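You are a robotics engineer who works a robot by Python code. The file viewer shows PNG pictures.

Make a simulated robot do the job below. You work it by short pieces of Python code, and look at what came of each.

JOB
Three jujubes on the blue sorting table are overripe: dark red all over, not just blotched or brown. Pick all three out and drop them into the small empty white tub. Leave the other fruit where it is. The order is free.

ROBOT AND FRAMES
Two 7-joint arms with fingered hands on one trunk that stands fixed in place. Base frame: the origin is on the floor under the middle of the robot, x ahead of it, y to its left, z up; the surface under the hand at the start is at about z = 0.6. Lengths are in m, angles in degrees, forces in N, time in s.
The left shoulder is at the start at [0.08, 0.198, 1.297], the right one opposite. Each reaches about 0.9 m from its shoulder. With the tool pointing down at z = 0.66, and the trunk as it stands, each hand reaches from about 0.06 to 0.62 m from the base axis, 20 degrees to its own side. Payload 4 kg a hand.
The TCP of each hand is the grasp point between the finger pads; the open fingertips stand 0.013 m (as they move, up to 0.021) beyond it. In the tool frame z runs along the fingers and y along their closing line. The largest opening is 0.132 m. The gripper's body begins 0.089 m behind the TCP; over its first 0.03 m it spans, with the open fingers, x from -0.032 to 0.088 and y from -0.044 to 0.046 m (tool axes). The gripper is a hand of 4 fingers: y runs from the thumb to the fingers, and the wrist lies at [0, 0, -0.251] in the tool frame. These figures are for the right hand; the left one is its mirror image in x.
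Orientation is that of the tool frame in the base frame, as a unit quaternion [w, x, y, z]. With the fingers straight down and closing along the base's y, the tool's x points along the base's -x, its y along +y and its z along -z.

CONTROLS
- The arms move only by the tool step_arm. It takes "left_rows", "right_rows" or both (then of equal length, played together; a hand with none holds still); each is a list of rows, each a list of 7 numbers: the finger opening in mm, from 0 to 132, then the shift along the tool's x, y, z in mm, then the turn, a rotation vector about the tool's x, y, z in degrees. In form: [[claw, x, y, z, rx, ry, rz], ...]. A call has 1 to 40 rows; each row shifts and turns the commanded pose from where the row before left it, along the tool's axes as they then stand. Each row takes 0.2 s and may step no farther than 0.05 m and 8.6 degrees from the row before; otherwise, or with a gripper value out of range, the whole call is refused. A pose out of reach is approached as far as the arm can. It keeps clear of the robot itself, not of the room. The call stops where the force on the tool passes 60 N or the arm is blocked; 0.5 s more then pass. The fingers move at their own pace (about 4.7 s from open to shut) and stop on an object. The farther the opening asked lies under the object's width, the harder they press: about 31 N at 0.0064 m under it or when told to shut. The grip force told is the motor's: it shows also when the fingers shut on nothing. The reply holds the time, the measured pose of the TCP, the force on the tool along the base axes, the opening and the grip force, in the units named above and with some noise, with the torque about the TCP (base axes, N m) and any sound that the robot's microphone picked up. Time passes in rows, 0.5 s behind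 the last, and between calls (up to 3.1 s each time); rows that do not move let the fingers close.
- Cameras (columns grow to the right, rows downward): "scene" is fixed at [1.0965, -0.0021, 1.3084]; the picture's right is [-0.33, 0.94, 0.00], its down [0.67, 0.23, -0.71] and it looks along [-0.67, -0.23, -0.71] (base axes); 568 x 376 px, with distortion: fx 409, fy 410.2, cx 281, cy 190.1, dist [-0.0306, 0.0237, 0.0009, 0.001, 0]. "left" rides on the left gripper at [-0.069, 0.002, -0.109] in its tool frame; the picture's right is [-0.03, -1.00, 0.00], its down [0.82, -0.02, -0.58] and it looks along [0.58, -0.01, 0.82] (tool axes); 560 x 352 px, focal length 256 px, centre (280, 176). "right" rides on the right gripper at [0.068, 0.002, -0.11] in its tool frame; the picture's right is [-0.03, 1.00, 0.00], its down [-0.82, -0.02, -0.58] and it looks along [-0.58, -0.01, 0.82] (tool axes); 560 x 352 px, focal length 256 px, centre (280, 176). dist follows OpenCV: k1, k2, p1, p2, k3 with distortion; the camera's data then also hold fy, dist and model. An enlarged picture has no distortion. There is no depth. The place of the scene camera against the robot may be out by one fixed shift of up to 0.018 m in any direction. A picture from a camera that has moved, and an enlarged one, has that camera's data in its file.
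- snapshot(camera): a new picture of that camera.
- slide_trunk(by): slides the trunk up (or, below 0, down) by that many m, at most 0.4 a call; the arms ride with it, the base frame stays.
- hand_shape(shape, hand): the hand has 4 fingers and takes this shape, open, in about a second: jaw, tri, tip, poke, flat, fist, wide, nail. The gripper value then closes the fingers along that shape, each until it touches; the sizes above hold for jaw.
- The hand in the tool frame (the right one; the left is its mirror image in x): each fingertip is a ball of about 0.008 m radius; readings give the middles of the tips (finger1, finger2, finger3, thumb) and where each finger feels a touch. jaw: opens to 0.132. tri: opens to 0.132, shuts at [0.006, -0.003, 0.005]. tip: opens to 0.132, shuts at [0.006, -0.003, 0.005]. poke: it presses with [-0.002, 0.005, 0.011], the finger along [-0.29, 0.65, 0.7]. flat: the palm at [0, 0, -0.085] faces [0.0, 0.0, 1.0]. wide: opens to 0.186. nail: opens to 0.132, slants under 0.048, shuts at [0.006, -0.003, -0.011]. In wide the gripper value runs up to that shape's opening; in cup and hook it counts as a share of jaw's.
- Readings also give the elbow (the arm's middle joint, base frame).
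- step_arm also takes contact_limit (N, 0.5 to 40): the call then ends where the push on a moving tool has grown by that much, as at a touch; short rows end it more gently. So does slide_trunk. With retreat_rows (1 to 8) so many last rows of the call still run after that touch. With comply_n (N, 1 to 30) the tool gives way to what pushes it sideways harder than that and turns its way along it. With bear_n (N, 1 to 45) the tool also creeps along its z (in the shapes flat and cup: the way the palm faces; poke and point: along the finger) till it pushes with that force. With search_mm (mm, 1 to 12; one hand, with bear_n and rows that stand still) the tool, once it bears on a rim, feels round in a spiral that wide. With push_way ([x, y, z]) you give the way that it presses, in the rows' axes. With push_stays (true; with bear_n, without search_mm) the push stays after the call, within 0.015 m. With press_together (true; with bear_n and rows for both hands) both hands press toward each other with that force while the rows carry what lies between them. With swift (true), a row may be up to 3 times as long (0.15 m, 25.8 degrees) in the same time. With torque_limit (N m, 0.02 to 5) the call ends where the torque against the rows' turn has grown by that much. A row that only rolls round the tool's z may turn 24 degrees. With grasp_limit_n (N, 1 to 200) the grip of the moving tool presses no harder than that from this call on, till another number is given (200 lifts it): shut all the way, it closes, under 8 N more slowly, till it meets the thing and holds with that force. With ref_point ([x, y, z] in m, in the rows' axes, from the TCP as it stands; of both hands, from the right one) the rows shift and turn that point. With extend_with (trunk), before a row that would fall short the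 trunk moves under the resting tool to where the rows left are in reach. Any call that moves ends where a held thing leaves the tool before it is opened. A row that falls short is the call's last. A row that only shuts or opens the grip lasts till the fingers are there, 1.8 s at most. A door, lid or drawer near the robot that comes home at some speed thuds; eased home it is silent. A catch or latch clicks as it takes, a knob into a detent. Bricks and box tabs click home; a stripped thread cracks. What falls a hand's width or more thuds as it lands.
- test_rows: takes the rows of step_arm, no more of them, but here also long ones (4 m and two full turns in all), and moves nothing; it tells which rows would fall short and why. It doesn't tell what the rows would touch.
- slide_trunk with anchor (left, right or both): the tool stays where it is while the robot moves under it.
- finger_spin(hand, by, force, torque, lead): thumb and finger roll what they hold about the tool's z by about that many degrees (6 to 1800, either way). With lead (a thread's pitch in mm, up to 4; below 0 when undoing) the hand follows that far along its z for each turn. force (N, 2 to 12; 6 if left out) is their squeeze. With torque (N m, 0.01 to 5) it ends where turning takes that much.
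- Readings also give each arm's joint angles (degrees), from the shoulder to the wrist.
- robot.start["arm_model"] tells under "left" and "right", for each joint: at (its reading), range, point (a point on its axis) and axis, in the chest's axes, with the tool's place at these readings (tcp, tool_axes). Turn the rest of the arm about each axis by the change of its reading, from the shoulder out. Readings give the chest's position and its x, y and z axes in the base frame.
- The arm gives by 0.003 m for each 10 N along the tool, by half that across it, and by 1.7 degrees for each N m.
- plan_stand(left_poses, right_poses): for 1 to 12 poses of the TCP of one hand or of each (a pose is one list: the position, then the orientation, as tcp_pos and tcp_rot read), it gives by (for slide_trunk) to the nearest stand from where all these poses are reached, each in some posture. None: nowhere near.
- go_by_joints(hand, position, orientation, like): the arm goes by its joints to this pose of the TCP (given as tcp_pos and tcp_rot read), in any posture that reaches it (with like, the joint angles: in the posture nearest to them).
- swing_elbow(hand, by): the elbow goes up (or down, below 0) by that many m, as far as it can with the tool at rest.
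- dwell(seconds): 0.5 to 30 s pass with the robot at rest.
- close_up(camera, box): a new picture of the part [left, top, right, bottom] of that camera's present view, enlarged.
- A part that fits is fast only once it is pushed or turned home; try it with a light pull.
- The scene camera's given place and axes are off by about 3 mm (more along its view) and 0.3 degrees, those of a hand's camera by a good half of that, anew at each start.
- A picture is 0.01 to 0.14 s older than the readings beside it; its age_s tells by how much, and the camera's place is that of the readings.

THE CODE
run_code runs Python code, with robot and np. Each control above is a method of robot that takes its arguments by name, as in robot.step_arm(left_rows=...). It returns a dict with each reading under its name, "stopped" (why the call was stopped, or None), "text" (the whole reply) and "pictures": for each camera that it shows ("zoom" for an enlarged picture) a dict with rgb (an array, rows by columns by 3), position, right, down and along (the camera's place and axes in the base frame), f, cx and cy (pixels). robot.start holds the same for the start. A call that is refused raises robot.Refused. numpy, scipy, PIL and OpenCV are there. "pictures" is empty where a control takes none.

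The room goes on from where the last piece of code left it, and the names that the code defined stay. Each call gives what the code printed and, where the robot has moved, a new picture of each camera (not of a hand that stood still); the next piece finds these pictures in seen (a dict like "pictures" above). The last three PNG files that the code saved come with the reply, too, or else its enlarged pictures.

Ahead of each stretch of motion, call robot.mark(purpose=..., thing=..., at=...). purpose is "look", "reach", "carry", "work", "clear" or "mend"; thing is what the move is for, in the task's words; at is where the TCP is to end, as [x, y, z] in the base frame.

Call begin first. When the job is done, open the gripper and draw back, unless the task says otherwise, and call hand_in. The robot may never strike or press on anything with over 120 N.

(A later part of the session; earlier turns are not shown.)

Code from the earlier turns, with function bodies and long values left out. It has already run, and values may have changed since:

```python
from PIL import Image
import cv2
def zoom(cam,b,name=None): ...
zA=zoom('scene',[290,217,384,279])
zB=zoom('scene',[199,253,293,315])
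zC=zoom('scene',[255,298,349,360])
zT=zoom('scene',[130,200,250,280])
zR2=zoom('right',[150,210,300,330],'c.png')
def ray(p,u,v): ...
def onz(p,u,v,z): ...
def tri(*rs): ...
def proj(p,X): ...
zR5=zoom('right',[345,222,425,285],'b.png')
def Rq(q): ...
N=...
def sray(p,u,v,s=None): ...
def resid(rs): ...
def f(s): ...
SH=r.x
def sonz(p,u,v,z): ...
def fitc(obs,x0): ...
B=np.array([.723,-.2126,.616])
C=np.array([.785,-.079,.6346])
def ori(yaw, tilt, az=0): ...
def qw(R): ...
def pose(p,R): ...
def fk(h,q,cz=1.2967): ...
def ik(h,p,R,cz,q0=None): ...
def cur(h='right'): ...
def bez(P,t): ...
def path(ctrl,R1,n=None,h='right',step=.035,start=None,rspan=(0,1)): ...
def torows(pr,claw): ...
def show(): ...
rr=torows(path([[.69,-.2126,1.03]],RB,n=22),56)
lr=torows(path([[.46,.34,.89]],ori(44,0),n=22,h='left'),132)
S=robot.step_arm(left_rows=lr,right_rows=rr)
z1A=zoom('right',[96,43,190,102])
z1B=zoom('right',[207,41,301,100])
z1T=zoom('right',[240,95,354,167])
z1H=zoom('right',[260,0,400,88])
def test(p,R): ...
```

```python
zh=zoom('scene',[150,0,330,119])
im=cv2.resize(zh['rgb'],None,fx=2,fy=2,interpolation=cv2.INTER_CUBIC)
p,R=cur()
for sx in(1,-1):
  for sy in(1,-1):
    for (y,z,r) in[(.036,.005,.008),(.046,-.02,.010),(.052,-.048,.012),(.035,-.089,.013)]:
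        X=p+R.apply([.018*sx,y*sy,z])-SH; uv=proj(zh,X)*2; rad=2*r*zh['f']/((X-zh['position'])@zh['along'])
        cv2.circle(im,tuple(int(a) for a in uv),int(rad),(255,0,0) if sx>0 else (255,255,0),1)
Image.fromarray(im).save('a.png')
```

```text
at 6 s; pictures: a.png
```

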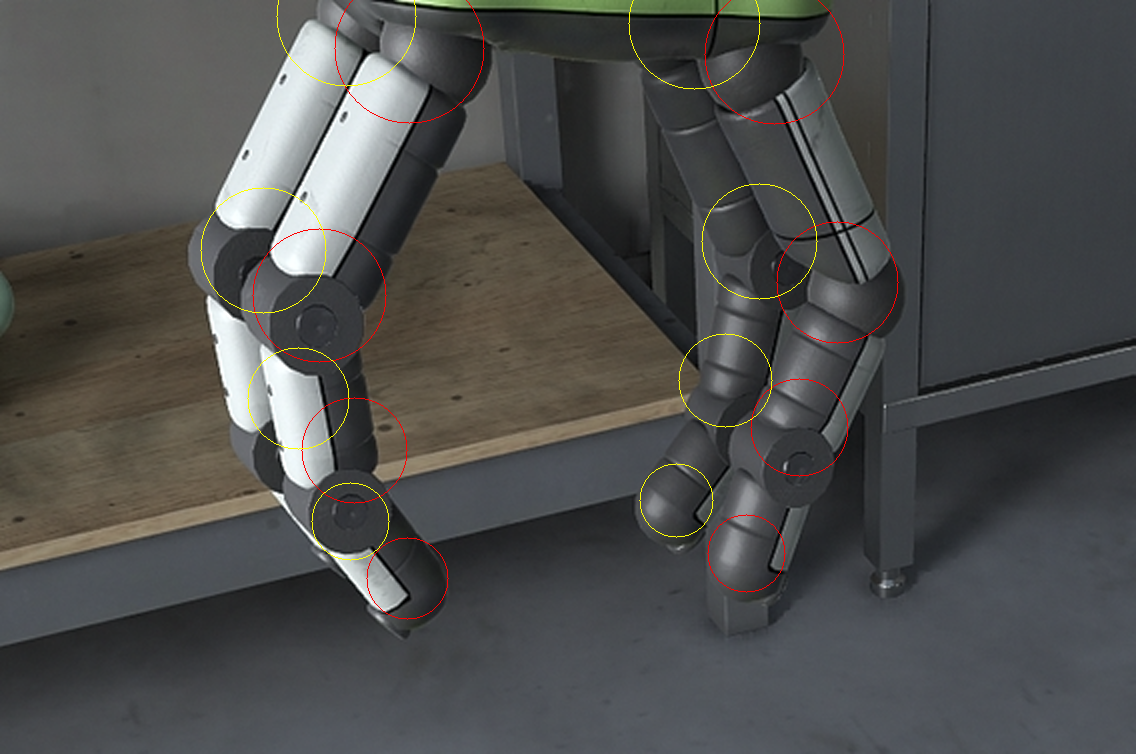

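```python
z1K=zoom('right',[100,90,330,235],'a.png')
BK=np.array([.5134,-.24]);TUB=np.array([.693,-.3405,.692])
def handpts(w):
    yt=w/2000+.008; yd=yt*.85+.0165; yk=.053+(yt-.036)*.4
    ch=np.array([(yt,.005,.008),(yd,-.013,.009),(yk,-.046,.011),(.03,-.088,.012)])
    out=[]
    for sx in(1,-1):
        for sy in(1,-1):
            for a,b in zip(ch[:-1],ch[1:]):
                for t in np.linspace(0,1,7): y,z,r=a+(b-a)*t; out.append([.018*sx,y*sy,z,r])
    for x in(-.025,0,.025):
        for y in(-.036,0,.036):
            for z in(-.098,-.12): out.append([x,y,z,.011])
    for x in(.05,.078):
        for y in(-.012,.012): out.append([x,y,-.1,.012])
    return np.array(out)
def clear(p,R,w):
    H=handpts(w);X=p+R.apply(H[:,:3]);r=H[:,3]
    db=np.hypot(*(X[:,:2]-BK).T); dt=np.hypot(*(X[:,:2]-TUB[:2]).T)
    cb=np.min([np.hypot(db-a,X[:,2]-b) for a,b in[(.137,.688),(.137,.678),(.13,.694),(.12,.66),(.112,.64),(.10,.61)]],axis=0)-r
    ct=np.hypot(dt-.054,np.maximum(X[:,2]-.692,0))-r
    return round(cb.min(),4),round(ct.min(),4),round((X[:,2]-r).min(),4)
B=np.array([.722,-.2122,.614]);A=np.array([.583,-.0655,.614])
for y in(-60,-90,-110,-115,-120):
  for t,az in((4,0),(7,0),(7,-45),(7,45),(10,0)):
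    q,e=ik('right',B+[0,0,.31],ori(y,t,az),1.3,S['right_joint angles'])
    print(y,t,az,q.round(),round(e,1),clear(B+[0,0,.003],ori(y,t,az),36),test(B+[0,0,.31],ori(y,t,az))[:60])
```

```text
-60 4 0 [  1.  66.  -7.  36. 143. 112. 112.] 0.0 (np.float64(0.0122), np.float64(0.0235), np.float64(0.6018)) every row is in reach
-60 7 0 [  1.  60.  -4.  45. 142. 115. 111.] 0.0 (np.float64(0.0101), np.float64(0.0238), np.float64(0.6002)) every row is in reach
-60 7 -45 [ -1.  64.  -6.  39. 138. 113. 113.] 0.0 (np.float64(0.0121), np.float64(0.0276), np.float64(0.6011)) every row is in reach
-60 7 45 [  3.  65.  -6.  39. 148. 113. 110.] 0.0 (np.float64(0.0111), np.float64(0.0199), np.float64(0.6004)) every row is in reach
-60 10 0 [  1.  55.  -2.  51. 142. 116. 110.] 0.0 (np.float64(0.0079), np.float64(0.024), np.float64(0.5986)) every row is in reach
-90 4 0 [  1.  66.  -7.  37. 143. 112. 142.] 0.0 (np.float64(0.014), np.float64(0.0431), np.float64(0.6022)) every row is in reach
-90 7 0 [  1.  60.  -5.  45. 142. 115. 140.] 0.0 (np.float64(0.0119), np.float64(0.043), np.float64(0.6009)) every row is in reach
-90 7 -45 [ -1.  64.  -6.  40. 138. 113. 143.] 0.0 (np.float64(0.0133), np.float64(0.0479), np.float64(0.6002)) every row is in reach
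-90 7 45 [  3.  65.  -7.  39. 148. 113. 140.] 0.0 (np.float64(0.0136), np.float64(0.0346), np.float64(0.6002)) every row is in reach
-90 10 0 [  1.  55.  -3.  52. 142. 116. 140.] 0.0 (np.float64(0.01), np.float64(0.0431), np.float64(0.5996)) every row is in reach
-110 4 0 [  1.  67.  -8.  37. 143. 112. 162.] 0.0 (np.float64(0.0124), np.float64(0.0446), np.float64(0.6019)) every row is in reach
-110 7 0 [  1.  60.  -5.  46. 142. 115. 160.] 0.0 (np.float64(0.0103), np.float64(0.043), np.float64(0.6003)) every row is in reach
-110 7 -45 [ -1.  64.  -7.  40. 138. 113. 163.] 0.0 (np.float64(0.0125), np.float64(0.0507), np.float64(0.6002)) every row is in reach
-110 7 45 [  3.  65.  -7.  39. 148. 113. 160.] 0.0 (np.float64(0.0111), np.float64(0.0359), np.float64(0.6007)) every row is in reach
-110 10 0 [  1.  56.  -3.  52. 142. 116. 160.] 0.0 (np.float64(0.0079), np.float64(0.0414), np.float64(0.5988)) every row is in reach
-115 4 0 [  1.  67.  -8.  37. 143. 112. 167.] 0.0 (np.float64(0.013), np.float64(0.0416), np.float64(0.6018)) every row is in reach
-115 7 0 [  1.  60.  -5.  46. 142. 115. 165.] 0.0 (np.float64(0.011), np.float64(0.04), np.float64(0.6002)) every row is in reach
-115 7 -45 [ -1.  64.  -7.  40. 138. 113. 168.] 0.0 (np.float64(0.0134), np.float64(0.048), np.float64(0.6003)) every row is in reach
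-115 7 45 [  3.  65.  -7.  39. 148. 113. 165.] 0.0 (np.float64(0.0115), np.float64(0.0328), np.float64(0.6009)) every row is in reach
-115 10 0 [  1.  56.  -3.  52. 142. 116. 165.] 0.0 (np.float64(0.0084), np.float64(0.0385), np.float64(0.5987)) every row is in reach
-120 4 0 [  1.  67. -12.  43. 142. 115. 170.] 4.0 (np.float64(0.0141), np.float64(0.0388), np.float64(0.6018)) every row is in reach
-120 7 0 [  1.  63. -12.  50. 142. 116. 170.] 0.8 (np.float64(0.012), np.float64(0.0372), np.float64(0.6002)) every row is in reach
-120 7 -45 [ -0.  65. -12.  48. 136. 117. 170.] 6.2 (np.float64(0.0147), np.float64(0.0442), np.float64(0.6004)) every row is in reach
-120 7 45 [  3.  65.  -7.  39. 148. 113. 170.] 0.0 (np.float64(0.0124), np.float64(0.0299), np.float64(0.6011)) every row is in reach
-120 10 0 [  1.  57.  -6.  54. 142. 116. 170.] 0.0 (np.float64(0.0093), np.float64(0.0358), np.float64(0.5986)) every row is in reach
at 6 s; pictures: scene, a.png
```

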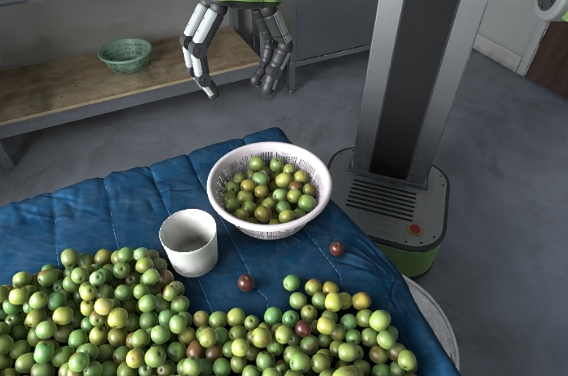

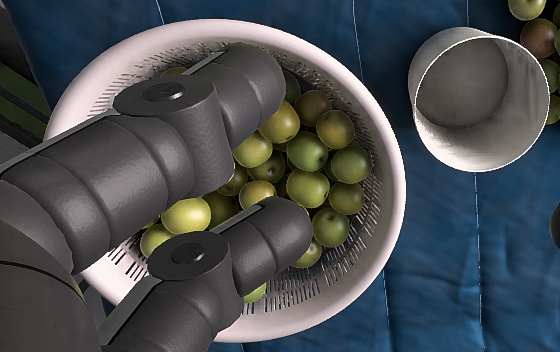

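```python
robot.mark(purpose='reach',thing='overripe jujube beside the tub',at=[.69,-.2122,.735])
S=robot.slide_trunk(by=-0.295); print(S['text'])
```

```text
time: 10.4
left_tcp_pos: [0.4602, 0.34, 0.5934]
left_tcp_rot: [-0.002, -0.373, 0.928, -0.001]
left_contact_force: [-0.5, 0.0, -0.6]
left_torque: [-0.01, 0.05, -0.03]
left_gripper_width: 0.1321
left_gripper_force: 0.1
left_shape: jaw
left_fingertips: [[-0.0185, 0.0738, 0.0048], [0.0179, 0.0745, 0.0044], [0.018, -0.0744, 0.0057], [-0.0178, -0.0737, 0.005]]
left_joint angles: [20.8, -6.4, 46.9, 77.4, 106.4, 163.3, -140.5]
left_elbow: [0.1901, 0.2381, 0.7335]
right_tcp_pos: [0.6891, -0.2124, 0.7381]
right_tcp_rot: [0.049, 0.916, 0.381, 0.115]
right_contact_force: [-0.2, -0.3, -0.6]
right_torque: [-0.01, -0.02, -0.05]
right_gripper_width: 0.0558
right_gripper_force: 0.1
right_shape: tip
right_fingertips: [[0.0183, 0.036, 0.0051], [-0.0186, 0.0362, 0.0052], [-0.0188, -0.0365, 0.005], [0.0183, -0.0354, 0.0051]]
right_joint angles: [1.6, 47.0, 8.0, 72.7, 119.3, 149.2, 162.4]
right_elbow: [0.3621, -0.2041, 0.8241]
trunk travel left (down, up): [-0.415, 0.425]
chest position: [0.0043, 0.0009, 1.0064]
chest axes: [[1.0, 0.0, -0.0027], [0.0, 1.0, -0.0003], [0.0027, 0.0003, 1.0]]
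at 10 s; pictures: scene, right, left
```

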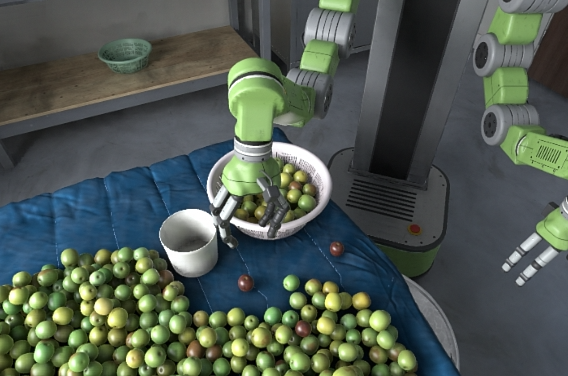

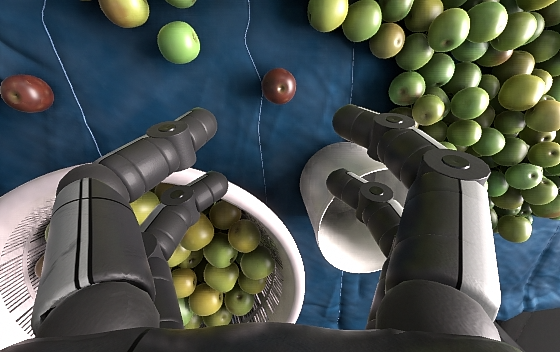

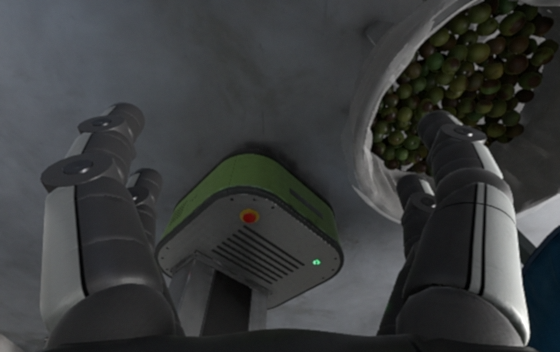

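```python
p2=seen['right']
z2B=zoom('right',[232,56,326,115]); z2A=zoom('right',[0,64,94,123])
def redblob(z,near=None):
    im=cv2.GaussianBlur(z['rgb'],(0,0),1.2).astype(int)
    m=((im[...,0]>im[...,2]-4)&(im[...,0]>=im[...,1])).astype(np.uint8)
    m=cv2.morphologyEx(m,cv2.MORPH_OPEN,np.ones((5,5),np.uint8))
    cs,_=cv2.findContours(m,cv2.RETR_EXTERNAL,cv2.CHAIN_APPROX_NONE)
    c=max(cs,key=cv2.contourArea); return cv2.fitEllipse(cv2.convexHull(c))
eB=redblob(z2B);eA=redblob(z2A);print(eB,eA)
XB=tri(sray(zB,284,181),ray(z2B,*eB[0]));print(XB, np.array(eB[1])/z2B['f']*((XB[0]-z2B['position'])@z2B['along']))
print(tri(sray(zA,283,192),ray(z2A,*eA[0])))
im=cv2.resize(p2['rgb'],None,fx=2,fy=2,interpolation=cv2.INTER_CUBIC)
for c,r,z in((BK,.1366,.688),(TUB[:2],.054,.692)):
    for a in np.linspace(0,2*np.pi,90):
        uv=proj(p2,[c[0]+r*np.cos(a),c[1]+r*np.sin(a),z])*2
        cv2.circle(im,(int(uv[0]),int(uv[1])),2,(255,0,0),-1)
Image.fromarray(im).save('a.png');Image.fromarray(np.hstack([z2A['rgb'],z2B['rgb']])).save('b.png')
```

```text
((279.5462341308594, 179.67071533203125), (205.2387237548828, 214.4282989501953), 170.61572265625) ((158.80892944335938, 175.9464569091797), (220.49029541015625, 331.2775573730469), 104.03388214111328)
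(array([ 0.722, -0.212,  0.614]), [0.0016, 0.0016]) [0.031 0.033]
(array([ 0.586, -0.066,  0.618]), [0.001, 0.001])
at 10 s; pictures: a.png, b.png
```

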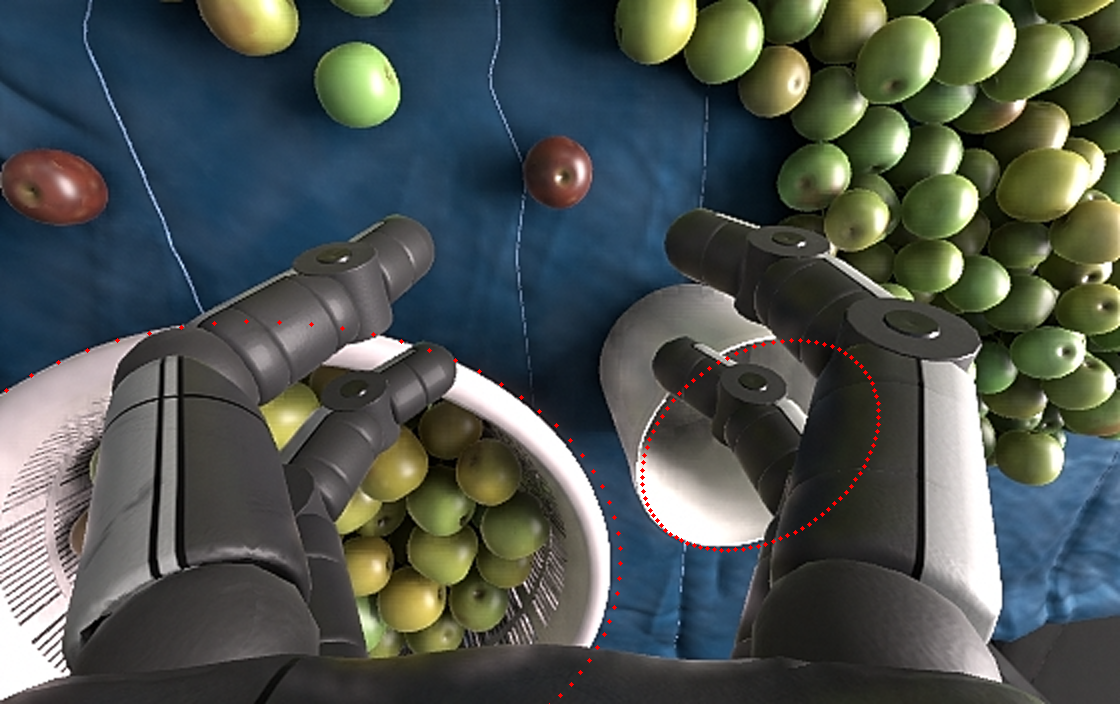

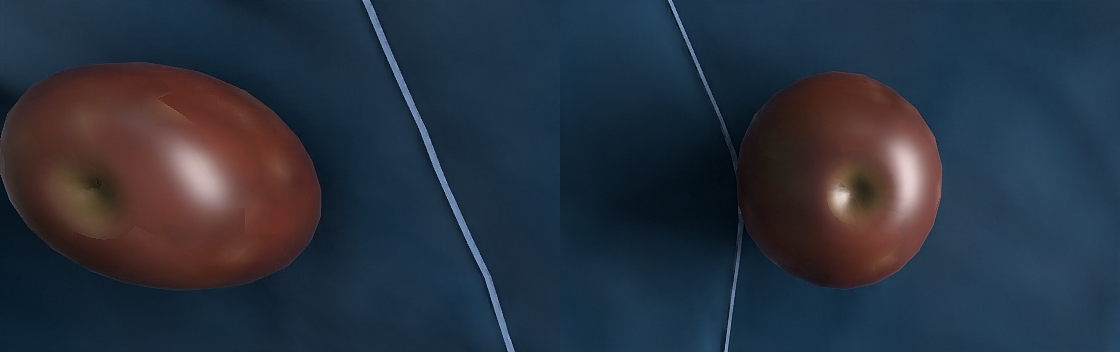

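```python
B=onz(z2B,*eB[0],.616);print(B)
RB=ori(-105,7,-20)
gB=B+[0,0,-.001]-RB.apply([0,0,.005])
def chk(pr,w):
    c=np.array([clear(pr[0][i]*(1-t)+pr[0][i+1]*t,pr[1][i] if t<.5 else pr[1][i+1],w) for i in range(len(pr[0])-1) for t in(0,.25,.5,.75,1)])
    return c.min(0)
pr=path([[.728,-.212,.725],gB+[.004,0,.07],gB+[0,0,.018]],RB,n=10,rspan=(0,.6))
rows=torows(pr,38);c=chk(pr,42);print(c)
t=robot.test_rows(right_rows=rows)['text'];print(t)
if t.startswith('every') and c[:2].min()>.007:
    robot.mark(purpose='reach',thing='overripe jujube beside the tub',at=gB.tolist())
    S=robot.step_arm(right_rows=rows);show()
    if not S['stopped']:
        S=robot.step_arm(right_rows=torows(path([gB],RB,n=4),38),contact_limit=5);show()
```

```text
[ 0.721 -0.21   0.616]
[0.004 0.049 0.621]
every row is in reach
right fingertips at the last pose, as now bent (base frame): [[0.759, -0.201, 0.637], [0.749, -0.236, 0.637], [0.68, -0.218, 0.628], [0.69, -0.183, 0.628]]
at 10 s; pictures: scene
```

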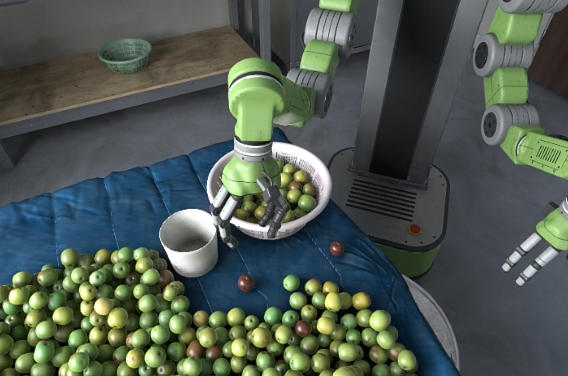

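```python
B=np.array([.722,-.2108,.616])
RB=ori(-92,5.5,-10)
gB=B+[0,0,-.001]-RB.apply([0,0,.005])
pr=path([[.73,-.212,.725],gB+[.008,0,.07],gB+[.005,0,.018]],RB,n=11,rspan=(0,.7))
rows=torows(pr,38);c=chk(pr,40);print(c)
t=robot.test_rows(right_rows=rows)['text'];print(t)
if t.startswith('every') and c[:2].min()>.007:
    robot.mark(purpose='reach',thing='overripe jujube beside the tub',at=gB.tolist())
    S=robot.step_arm(right_rows=rows);show()
    if not S['stopped']:
        S=robot.step_arm(right_rows=torows(path([gB],RB,n=4),38),contact_limit=5);show()
```

```text
[0.011 0.05  0.622]
every row is in reach
right fingertips at the last pose, as now bent (base frame): [[0.761, -0.194, 0.636], [0.76, -0.23, 0.636], [0.689, -0.228, 0.63], [0.69, -0.192, 0.629]]
stopped None
time: 13.7
right_tcp_pos: [0.7251, -0.2093, 0.6387]
right_tcp_rot: [0.037, 0.718, 0.695, 0.027]
right_contact_force: [-0.5, 0.9, -0.1]
right_torque: [-0.01, -0.03, 0.01]
right_gripper_width: 0.0387
right_gripper_force: 0.1
right_shape: tip
right_fingertips: [[0.0185, 0.0272, 0.0048], [-0.0177, 0.0271, 0.0047], [-0.0188, -0.0274, 0.0051], [0.0181, -0.0266, 0.0056]]
right_joint angles: [0.9, 64.6, -7.3, 42.4, 140.8, 115.6, 142.6]
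right_elbow: [0.3922, -0.2025, 0.8743]
right joints allow a turn about the tool's z of: [30.0, -320.0]
trunk travel left (down, up): [-0.415, 0.425]
chest position: [0.0047, 0.0009, 1.0063]
stopped None
time: 15.1
right_tcp_pos: [0.7214, -0.2119, 0.6187]
right_tcp_rot: [0.037, 0.718, 0.695, 0.027]
right_contact_force: [0.2, -0.9, 0.8]
right_torque: [-0.03, 0.03, -0.03]
right_gripper_width: 0.0387
right_gripper_force: 0.1
right_shape: tip
right_fingertips: [[0.0185, 0.0272, 0.0048], [-0.0177, 0.0271, 0.0047], [-0.0188, -0.0274, 0.0051], [0.0181, -0.0266, 0.0056]]
right_joint angles: [1.0, 62.9, -7.8, 43.0, 142.0, 113.3, 143.7]
right_elbow: [0.3863, -0.1993, 0.864]
right joints allow a turn about the tool's z of: [20.0, -320.0]
trunk travel left (down, up): [-0.415, 0.425]
chest position: [0.0047, 0.0009, 1.0063]
at 15 s; pictures: scene, right
```

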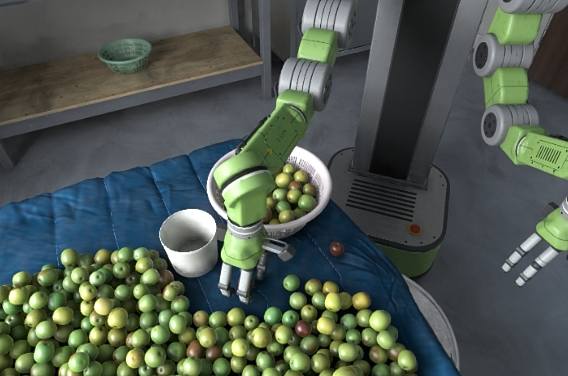

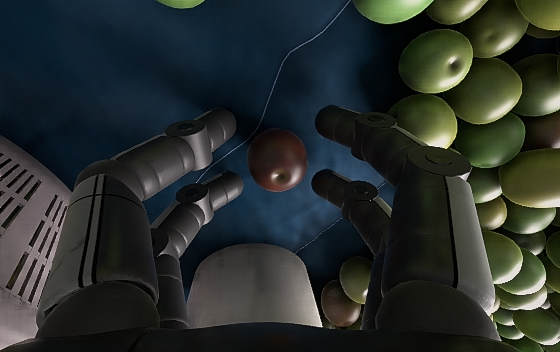

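```python
S=robot.step_arm(right_rows=[[0,0,0,0,0,0,0]],grasp_limit_n=8);show()
```

```text
stopped None
time: 17.0
right_tcp_pos: [0.7213, -0.2119, 0.6187]
right_tcp_rot: [0.037, 0.718, 0.695, 0.027]
right_contact_force: [0.1, -0.4, 0.1]
right_mean force: [-0.08, 0.13, -0.04]
right_torque: [-0.03, -0.02, -0.01]
right_gripper_width: 0.01
right_gripper_force: 7.5
right_shape: tip
right_fingertips: [[0.0188, 0.0097, 0.0035], [-0.0182, 0.0066, 0.0025], [-0.0182, -0.0091, 0.0041], [0.0184, -0.0096, 0.003]]
right_touch: [[0.0139, 0.0059, 0.0033], [-0.0136, 0.0057, 0.0023], [-0.0127, -0.0075, 0.003], [0.0141, -0.0072, 0.0015]]
right_joint angles: [1.0, 62.8, -7.7, 43.0, 142.0, 113.3, 143.7]
right_elbow: [0.3863, -0.1993, 0.864]
right joints allow a turn about the tool's z of: [20.0, -320.0]
trunk travel left (down, up): [-0.415, 0.425]
chest position: [0.0047, 0.0009, 1.0063]
at 17 s; pictures: scene, right
```

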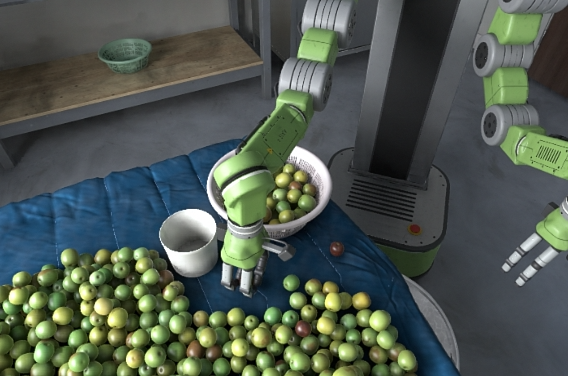

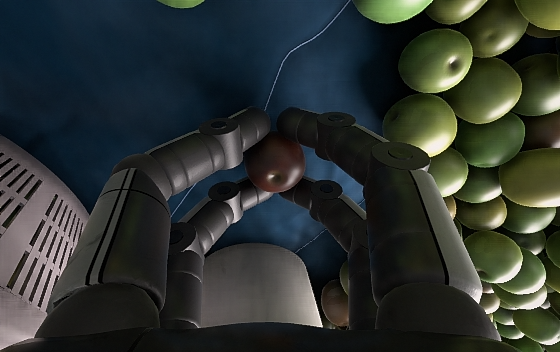

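```python
RT=ori(-92,6,-13)
gT=np.array([.693,-.340,.688])
pr=path([gB+[.008,0,.11],[.72,-.225,.765],[.693,-.345,.775],gT+[0,0,.04],gT],RT,n=14)
print(pr[0])
rows=torows(pr,0);c=chk(pr,5);print(c,clear(gT,RT,24))
t=robot.test_rows(right_rows=rows)['text'];print(t)
if t.startswith('every') and c[:2].min()>.007:
    robot.mark(purpose='carry',thing='overripe jujube to the small white tub',at=gT.tolist())
    S=robot.step_arm(right_rows=rows);show()
```

```text
[[ 0.721 -0.212  0.619]
 [ 0.722 -0.212  0.63 ]
 [ 0.723 -0.212  0.645]
 [ 0.724 -0.213  0.663]
 [ 0.724 -0.216  0.684]
 [ 0.723 -0.222  0.705]
 [ 0.72  -0.234  0.725]
 [ 0.716 -0.252  0.74 ]
 [ 0.71  -0.273  0.749]
 [ 0.704 -0.296  0.75 ]
 [ 0.699 -0.317  0.744]
 [ 0.695 -0.332  0.731]
 [ 0.694 -0.338  0.715]
 [ 0.693 -0.34   0.7  ]
 [ 0.693 -0.34   0.688]]
[0.014 0.012 0.605] (np.float64(0.0212), np.float64(0.0065), np.float64(0.6726))
every row is in reach
right fingertips at the last pose, as now bent (base frame): [[0.701, -0.323, 0.685], [0.698, -0.359, 0.686], [0.682, -0.358, 0.684], [0.683, -0.321, 0.684]]
stopped None
time: 20.3
right_tcp_pos: [0.6913, -0.342, 0.688]
right_tcp_rot: [0.045, 0.72, 0.692, 0.03]
right_contact_force: [0.4, 0.4, -0.1]
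right_torque: [0.0, 0.01, 0.0]
right_gripper_width: 0.0084
right_gripper_force: 8.0
right_shape: tip
right_fingertips: [[0.0185, 0.0073, 0.0041], [-0.0181, 0.0065, 0.0025], [-0.0182, -0.0091, 0.0041], [0.0195, -0.0079, 0.0028]]
right_touch: [[0.0139, 0.0046, 0.0029], [-0.0137, 0.0046, 0.0017], [-0.0136, -0.0062, 0.0029], [0.0152, -0.0058, 0.0021]]
right_joint angles: [13.4, 55.8, 3.5, 52.9, 130.3, 134.3, 119.2]
right_elbow: [0.3715, -0.2653, 0.8579]
right joints allow a turn about the tool's z of: [50.0, -300.0]
trunk travel left (down, up): [-0.415, 0.425]
chest position: [0.0047, 0.0004, 1.0063]
at 20 s; pictures: scene, right
```

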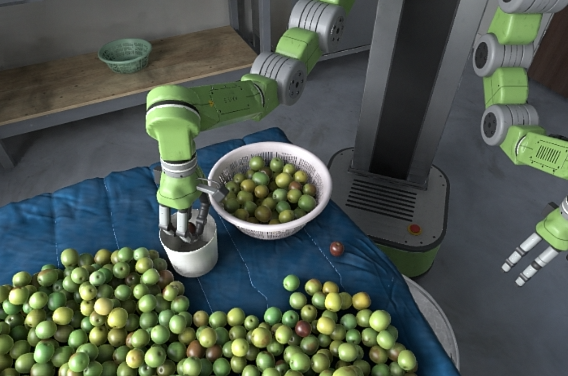

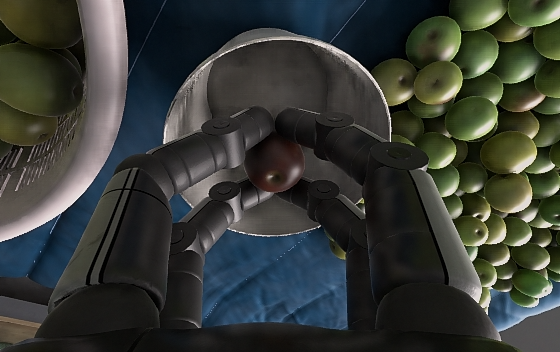

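```python
zg=zoom('right',[200,95,360,215],'a.png')
robot.mark(purpose='clear',thing='overripe jujube in the small white tub',at=gT.tolist())
S=robot.step_arm(right_rows=[[22,0,0,0,0,0,0]]);show()
```

```text
stopped None
time: 21.4
right_tcp_pos: [0.6913, -0.3418, 0.6882]
right_tcp_rot: [0.045, 0.72, 0.692, 0.03]
right_contact_force: [-0.1, 0.0, 0.7]
right_mean force: [-0.03, -0.09, 0.28]
right_torque: [0.03, -0.03, 0.05]
right_gripper_width: 0.0236
right_gripper_force: 0.0
right_shape: tip
right_fingertips: [[0.0181, 0.0197, 0.0049], [-0.0181, 0.021, 0.0051], [-0.0176, -0.0199, 0.0052], [0.0185, -0.0182, 0.0048]]
right_joint angles: [13.4, 55.7, 3.6, 52.9, 130.2, 134.3, 119.2]
right_elbow: [0.3715, -0.2653, 0.8579]
right joints allow a turn about the tool's z of: [50.0, -300.0]
trunk travel left (down, up): [-0.415, 0.425]
chest position: [0.0046, 0.0005, 1.0063]
at 21 s; pictures: scene, right, a.png
```

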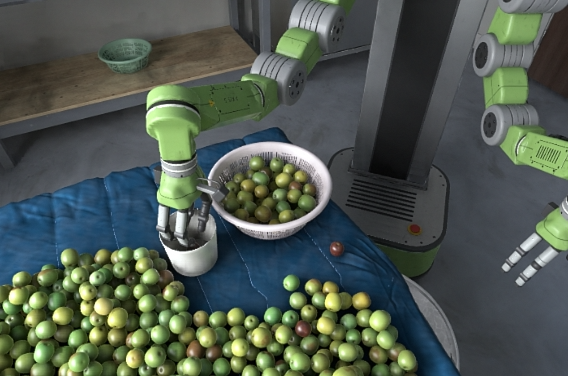

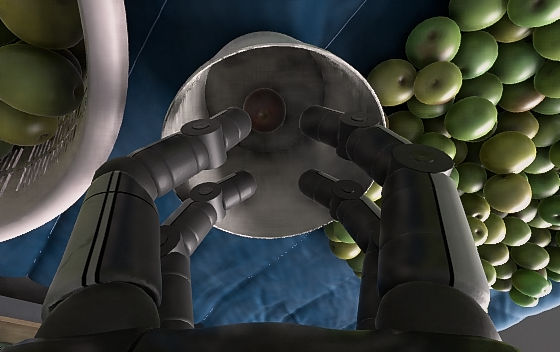

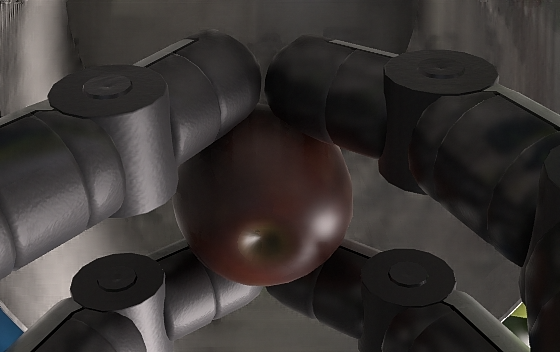

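```python
A=np.array([.585,-.0655,.616])
for z in (zA,z1A,z2A):
    e=redblob(z) if z is not zA else redblob({'rgb':np.where(((np.indices(z['rgb'].shape[:2])[0]-192)**2+(np.indices(z['rgb'].shape[:2])[1]-283)**2<70**2)[...,None],z['rgb'],np.array([0,0,90],np.uint8))})
    print(e,np.array(e[1])/z['f']*((A-z['position'])@z['along'])*1000)
for y in(-100,-113,-125):
  for t,az in((0,0),(5,-113),(5,-60),(5,15)):
    q,e=ik('right',A,ori(y,t,az),1.006,S['right_joint angles'])
    print(y,t,az,q.round(),round(e,1),np.min([clear(A+[0,0,h],ori(y,t,az),36) for h in np.linspace(.003,.1,12)],axis=0),fk('right',q,1.006)[2][3:5].ravel())
```

```text
((281.2770080566406, 191.5242156982422), (84.37576293945312, 89.46197509765625), 1.9438285827636719) [28.949 30.694]
((278.7924499511719, 179.74066162109375), (94.03593444824219, 115.00579071044922), 122.8547592163086) [28.548 34.914]
((158.80892944335938, 175.9464569091797), (220.49029541015625, 331.2775573730469), 104.03388214111328) [29.034 43.622]
-100 0 0 [-15.  32.  13.  72. 113. 156. 138.] 0.0 [0.018 0.192 0.606] [ 0.304 -0.139  0.768  0.404 -0.113  0.778]
-100 5 -113 [-17.  33.  15.  65. 108. 157. 137.] 0.0 [0.021 0.195 0.604] [ 0.311 -0.129  0.78   0.411 -0.1    0.785]
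-100 5 -60 [-17.  31.  12.  73. 110. 154. 140.] 0.0 [0.021 0.196 0.603] [ 0.297 -0.131  0.764  0.396 -0.101  0.775]
-100 5 15 [-15.  29.  10.  80. 118. 151. 142.] 0.0 [0.015 0.192 0.603] [ 0.288 -0.143  0.751  0.388 -0.117  0.767]
-113 0 0 [-15.  33.  10.  73. 113. 157. 150.] 0.0 [0.026 0.184 0.606] [ 0.304 -0.139  0.766  0.405 -0.113  0.777]
-113 5 -113 [-17.  34.  12.  67. 106. 159. 148.] 0.0 [0.027 0.188 0.605] [ 0.312 -0.129  0.778  0.411 -0.1    0.784]
-113 5 -60 [-17.  32.  10.  75. 109. 155. 152.] 0.0 [0.027 0.188 0.603] [ 0.298 -0.131  0.762  0.397 -0.101  0.774]
-113 5 15 [-15.  30.   8.  81. 117. 151. 155.] 0.0 [0.021 0.184 0.603] [ 0.289 -0.143  0.75   0.388 -0.117  0.766]
-125 0 0 [-15.  34.   8.  75. 112. 157. 162.] 0.0 [0.018 0.18  0.606] [ 0.305 -0.139  0.765  0.405 -0.113  0.776]
-125 5 -113 [-17.  35.   9.  69. 105. 160. 159.] 0.0 [0.021 0.183 0.604] [ 0.312 -0.129  0.776  0.412 -0.099  0.783]
-125 5 -60 [-17.  33.   8.  76. 108. 155. 163.] 0.0 [0.02  0.184 0.603] [ 0.298 -0.131  0.761  0.397 -0.101  0.773]
-125 5 15 [-15.  30.   7.  82. 117. 151. 167.] 0.0 [0.013 0.18  0.603] [ 0.289 -0.143  0.749  0.388 -0.117  0.766]
at 21 s; pictures: none, as the robot has not moved
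```

```python
A=np.array([.584,-.0655,.615])
RA=ori(-112,2,-113)
gA=A+[0,0,-.002]-RA.apply([0,0,.005])
p,_=cur()
pr=path([p+[0,0,.09],[.69,-.33,.80],[.60,-.06,.80],gA+[0,.003,.14],gA+[0,0,.03]],RA,n=17,rspan=(.15,.85))
rows=torows(pr,36)
for r in rows[:3]: r[0]=22
c=chk(pr,24);print(c,chk((pr[0][3:],pr[1][3:]),38))
t=robot.test_rows(right_rows=rows)['text'];print(t)
if t.startswith('every') and c[:2].min()>.003:
    robot.mark(purpose='reach',thing='overripe jujube near the table edge',at=gA.tolist())
    S=robot.step_arm(right_rows=rows);show()
```

```text
[0.021 0.005 0.634] [0.027 0.037 0.634]
every row is in reach
right fingertips at the last pose, as now bent (base frame): [[0.61, -0.055, 0.642], [0.596, -0.088, 0.643], [0.56, -0.073, 0.643], [0.574, -0.039, 0.642]]
stopped None
time: 25.2
right_tcp_pos: [0.5842, -0.063, 0.648]
right_tcp_rot: [0.011, 0.829, 0.559, -0.014]
right_contact_force: [0.1, -0.3, -0.3]
right_torque: [0.01, -0.02, -0.02]
right_gripper_width: 0.0365
right_gripper_force: 0.2
right_shape: tip
right_fingertips: [[0.018, 0.0258, 0.0056], [-0.0177, 0.0267, 0.0048], [-0.0177, -0.0255, 0.0051], [0.0186, -0.0265, 0.0042]]
right_joint angles: [-15.7, 23.8, 36.9, 54.0, 111.2, 155.9, 150.1]
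right_elbow: [0.3006, -0.135, 0.8046]
right joints allow a turn about the tool's z of: [30.0, -340.0]
trunk travel left (down, up): [-0.415, 0.425]
chest position: [0.0031, 0.0007, 1.0091]
at 25 s; pictures: scene, right
```

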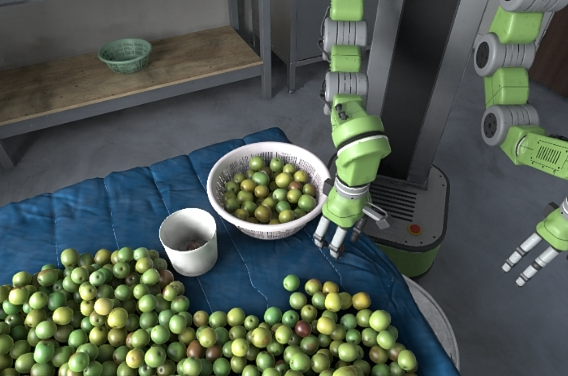

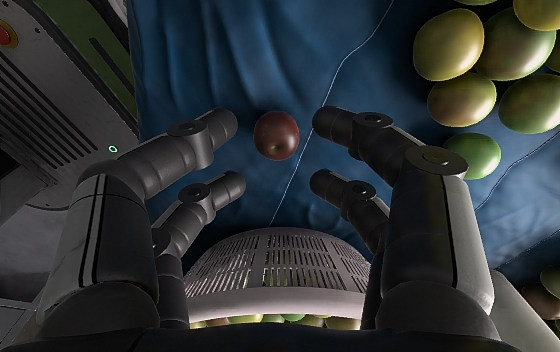

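```python
z3A=zoom('right',[236,105,316,165],'a.png')
zT2=zoom('scene',[130,200,250,280]);Image.fromarray(np.hstack([zT['rgb'],zT2['rgb']])).save('b.png')
X=onz(seen['right'],276.5,135.5,.6155);print(X,tri(sray(zA,281.8,192),ray(seen['right'],276.5,135.5)))
if np.linalg.norm(X-A)<.005:
    gA=X+[0,0,-.002]-RA.apply([0,0,.005])
    robot.mark(purpose='reach',thing='overripe jujube near the table edge',at=gA.tolist())
    S=robot.step_arm(right_rows=torows(path([gA],RA,n=4),36),contact_limit=5);show()
    if not S['stopped']:
        S=robot.step_arm(right_rows=[[0,0,0,0,0,0,0]],grasp_limit_n=8);show()
```

```text
[ 0.581 -0.065  0.616] (array([ 0.58 , -0.067,  0.609]), [0.0006, 0.0006])
stopped None
time: 27.0
right_tcp_pos: [0.5823, -0.0665, 0.6164]
right_tcp_rot: [0.011, 0.83, 0.558, -0.014]
right_contact_force: [0.6, -0.3, -0.5]
right_torque: [0.01, -0.03, 0.04]
right_gripper_width: 0.0365
right_gripper_force: 0.1
right_shape: tip
right_fingertips: [[0.018, 0.0258, 0.0056], [-0.0177, 0.0267, 0.0048], [-0.0177, -0.0255, 0.0051], [0.0186, -0.0265, 0.0042]]
right_joint angles: [-15.5, 23.8, 30.3, 58.6, 116.3, 150.1, 155.0]
right_elbow: [0.297, -0.1404, 0.7868]
right joints allow a turn about the tool's z of: [20.0, -350.0]
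trunk travel left (down, up): [-0.419, 0.421]
chest position: [0.003, 0.0007, 1.0091]
stopped None
time: 29.1
right_tcp_pos: [0.5823, -0.0666, 0.6164]
right_tcp_rot: [0.011, 0.83, 0.558, -0.014]
right_contact_force: [-0.7, -0.1, 0.0]
right_mean force: [-0.18, 0.1, -0.05]
right_torque: [0.0, 0.01, -0.01]
right_gripper_width: 0.0053
right_gripper_force: 8.1
right_shape: tip
right_fingertips: [[0.0185, 0.0049, 0.0027], [-0.0181, 0.0048, 0.0025], [-0.0182, -0.0069, 0.0046], [0.018, -0.0076, 0.0044]]
right_touch: [[0.0143, 0.0035, 0.0028], [-0.0157, 0.0021, 0.0027], [-0.0153, -0.0042, 0.0048], [0.0149, -0.0049, 0.0031]]
right_joint angles: [-15.5, 23.8, 30.3, 58.6, 116.2, 150.1, 155.0]
right_elbow: [0.297, -0.1404, 0.7868]
right joints allow a turn about the tool's z of: [20.0, -350.0]
trunk travel left (down, up): [-0.419, 0.421]
chest position: [0.003, 0.0007, 1.009]
at 29 s; pictures: scene, right, a.png, b.png
```

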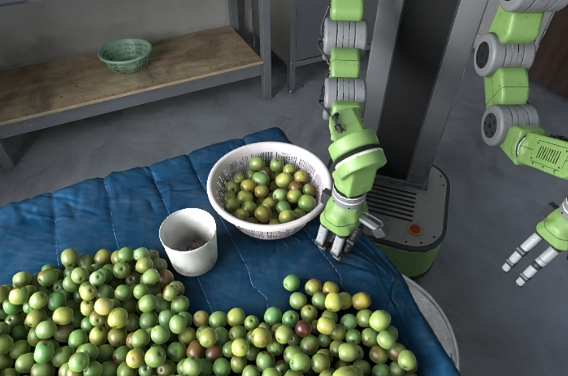

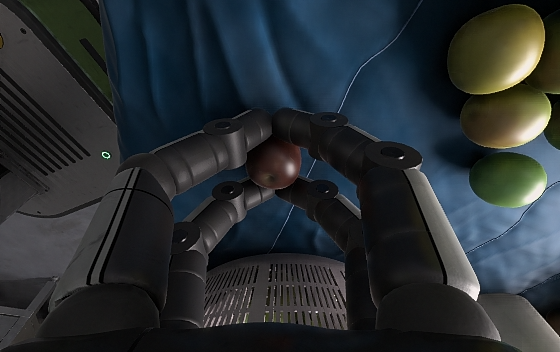

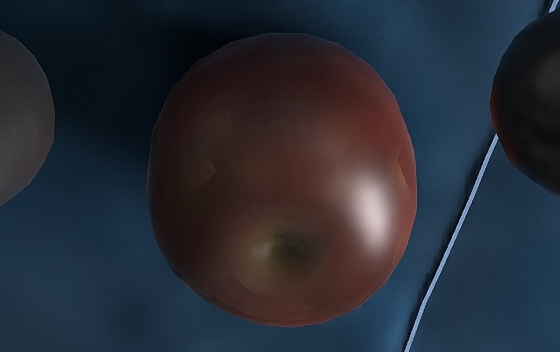

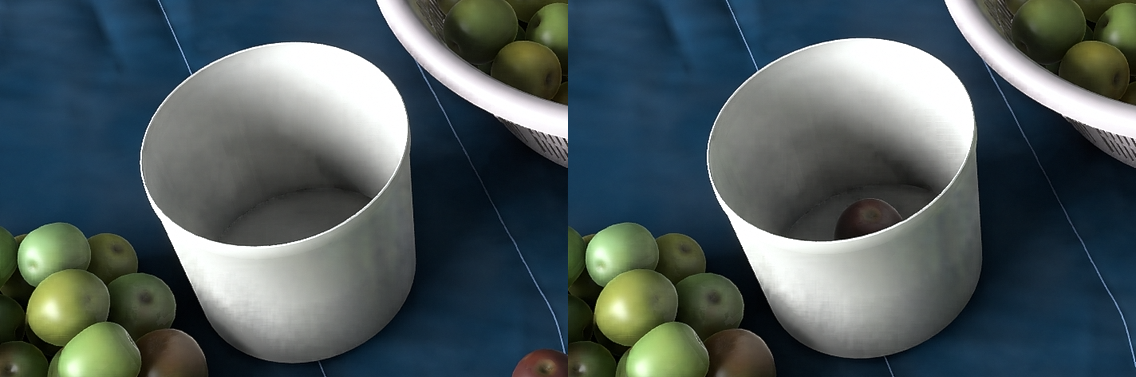

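```python
TUB=np.array([.691,-.3412,.692])
RT=ori(-92,5,-13)
gT=np.array([.693,-.340,.700])
p,_=cur()
pr=path([p+[0,.003,.12],[.61,-.07,.79],[.70,-.34,.79],gT+[0,0,.05],gT],RT,n=17,rspan=(.2,.9))
rows=torows(pr,0);c=chk(pr,5);print(c,clear(gT,RT,22))
t=robot.test_rows(right_rows=rows)['text'];print(t)
if t.startswith('every') and c[:2].min()>.007:
    robot.mark(purpose='carry',thing='overripe jujube to the small white tub',at=gT.tolist())
    S=robot.step_arm(right_rows=rows);show()
```

```text
[0.018 0.02  0.603] (np.float64(0.0284), np.float64(0.0154), np.float64(0.6851))
every row is in reach
right fingertips at the last pose, as now bent (base frame): [[0.698, -0.321, 0.698], [0.697, -0.357, 0.698], [0.685, -0.357, 0.696], [0.686, -0.32, 0.696]]
stopped None
time: 33.0
right_tcp_pos: [0.693, -0.3388, 0.7012]
right_tcp_rot: [0.032, 0.719, 0.694, 0.023]
right_contact_force: [0.4, 1.1, 0.1]
right_torque: [0.0, 0.0, 0.01]
right_gripper_width: 0.0035
right_gripper_force: 7.7
right_shape: tip
right_fingertips: [[0.0175, 0.0057, 0.0042], [-0.0181, 0.0049, 0.0038], [-0.0182, -0.0069, 0.0046], [0.018, -0.0076, 0.0044]]
right_touch: [[0.0135, 0.0023, 0.0026], [-0.0146, 0.0018, 0.0034], [-0.0152, -0.0041, 0.0038], [0.0145, -0.0032, 0.0034]]
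right_joint angles: [13.2, 53.7, 17.7, 37.4, 132.6, 131.0, 121.2]
right_elbow: [0.3758, -0.2663, 0.8903]
right joints allow a turn about the tool's z of: [50.0, -300.0]
trunk travel left (down, up): [-0.419, 0.421]
chest position: [0.0032, -0.0002, 1.0101]
at 33 s; pictures: scene, right
```

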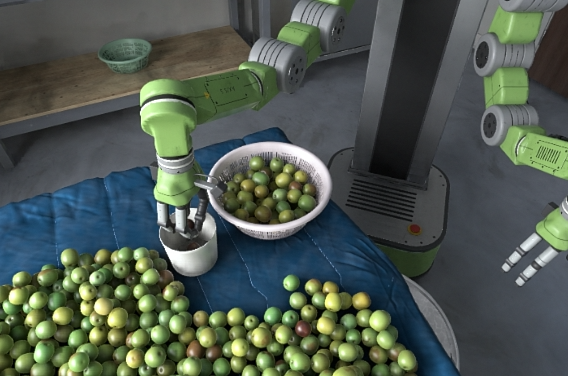

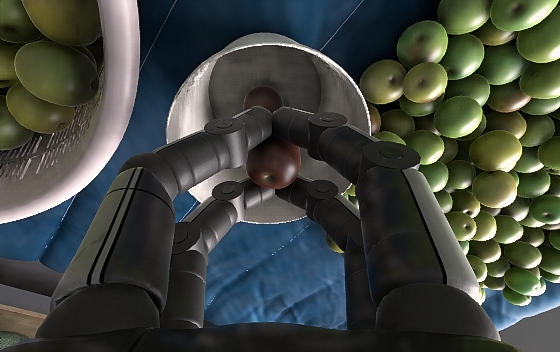

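```python
robot.mark(purpose='clear',thing='overripe jujube in the small white tub',at=gT.tolist())
S=robot.step_arm(right_rows=[[22,0,0,0,0,0,0]]);show()
zoom('right',[160,20,400,230],'a.png')
C=np.array([.784,-.0785,.634])
RC=ori(-60,20,10)
hC=C-RC.apply([0,0,.06])
p,_=cur()
pr=path([p+[0,0,.06],[.71,-.30,.78],hC+[-.015,-.02,.07],hC],RC,n=15,rspan=(.15,.9))
rows=torows(pr,28)
for r in rows[:3]: r[0]=22
c=chk(pr,28);print(c)
t=robot.test_rows(right_rows=rows)['text'];print(t)
if t.startswith('every') and c[:2].min()>.005 and not S.get('right_touch'):
    robot.mark(purpose='reach',thing='overripe jujube in the heap',at=hC.tolist())
    S=robot.step_arm(right_rows=rows);show()
```

```text
stopped None
time: 34.1
right_tcp_pos: [0.6927, -0.3386, 0.7013]
right_tcp_rot: [0.032, 0.719, 0.694, 0.023]
right_contact_force: [0.6, 0.1, -1.1]
right_mean force: [-0.18, 0.18, 0.02]
right_torque: [-0.03, 0.01, 0.01]
right_gripper_width: 0.0233
right_gripper_force: 0.1
right_shape: tip
right_fingertips: [[0.0184, 0.0186, 0.0045], [-0.0179, 0.0187, 0.0052], [-0.0186, -0.0187, 0.0051], [0.0195, -0.0188, 0.0042]]
right_joint angles: [13.2, 53.6, 17.8, 37.5, 132.5, 131.1, 121.2]
right_elbow: [0.3763, -0.2664, 0.8893]
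right joints allow a turn about the tool's z of: [50.0, -300.0]
trunk travel left (down, up): [-0.419, 0.421]
chest position: [0.0031, -0.0002, 1.01]
[0.027 0.014 0.668]
every row is in reach
right fingertips at the last pose, as now bent (base frame): [[0.771, -0.057, 0.689], [0.79, -0.088, 0.693], [0.758, -0.107, 0.681], [0.74, -0.075, 0.676]]
stopped None
time: 37.6
right_tcp_pos: [0.7634, -0.081, 0.6904]
right_tcp_rot: [0.134, 0.491, 0.854, 0.11]
right_contact_force: [0.0, 0.1, 0.0]
right_torque: [-0.01, -0.01, -0.01]
right_gripper_width: 0.0281
right_gripper_force: 0.0
right_shape: tip
right_fingertips: [[0.0184, 0.0216, 0.0048], [-0.0175, 0.0221, 0.0052], [-0.0179, -0.0219, 0.005], [0.0197, -0.0215, 0.0056]]
right_joint angles: [-9.6, 53.7, 10.4, 43.7, 146.5, 106.0, 125.7]
right_elbow: [0.3792, -0.1466, 0.8692]
right joints allow a turn about the tool's z of: [40.0, -300.0]
trunk travel left (down, up): [-0.419, 0.421]
chest position: [0.0039, 0.0009, 1.0097]
at 38 s; pictures: scene, right, a.png
```

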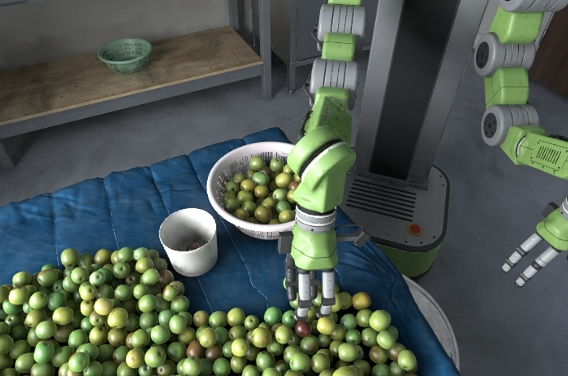

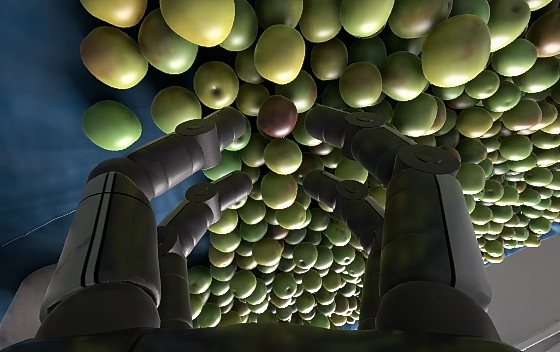

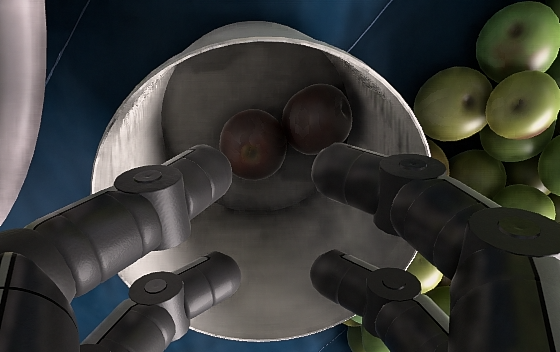

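```python
p4=seen['right']
z4=zoom('right',[180,40,380,190]); z4C=zoom('right',[230,87,324,146],'b.png')
im=cv2.resize(z4['rgb'],None,fx=2,fy=2,interpolation=cv2.INTER_CUBIC)
im=(255*(im/255.)**.7).astype(np.uint8)
NB={k:tri(sray(zC,*a),ray(zR5,*b))[0] for k,(a,b) in N.items() if k!='under'}
for k,uv,z in(('u1',(329,281),.616),('u2',(232,241),.614),('u3',(376,174),.613),('u4',(418,255),.613),('u5',(449,113),.615),('u6',(498,207),.615),('u7',(235,338),.616)):
    NB[k]=sonz(zC,*uv,z)
for k,X in NB.items():
    uv=proj(z4,X)*2;print(k,X)
    cv2.circle(im,(int(uv[0]),int(uv[1])),4,(255,0,0),-1);cv2.putText(im,k,(int(uv[0])+5,int(uv[1])),0,.5,(255,255,255),1)
Image.fromarray(im).save('a.png')
zC2=zoom('scene',[255,298,349,360],'c.png')
```

```text
C [ 0.785 -0.079  0.635]
yellow [ 0.767 -0.044  0.634]
L [ 0.806 -0.107  0.635]
gb [ 0.766 -0.108  0.616]
gb2 [ 0.77  -0.14   0.615]
olive [ 0.744 -0.079  0.615]
LL [ 0.823 -0.142  0.633]
u1 [ 0.8   -0.062  0.616]
u2 [ 0.797 -0.092  0.614]
u3 [ 0.763 -0.058  0.613]
u4 [ 0.783 -0.04   0.613]
u5 [ 0.738 -0.043  0.615]
u6 [ 0.762 -0.022  0.615]
u7 [ 0.825 -0.082  0.616]
at 38 s; pictures: b.png, a.png, c.png
```

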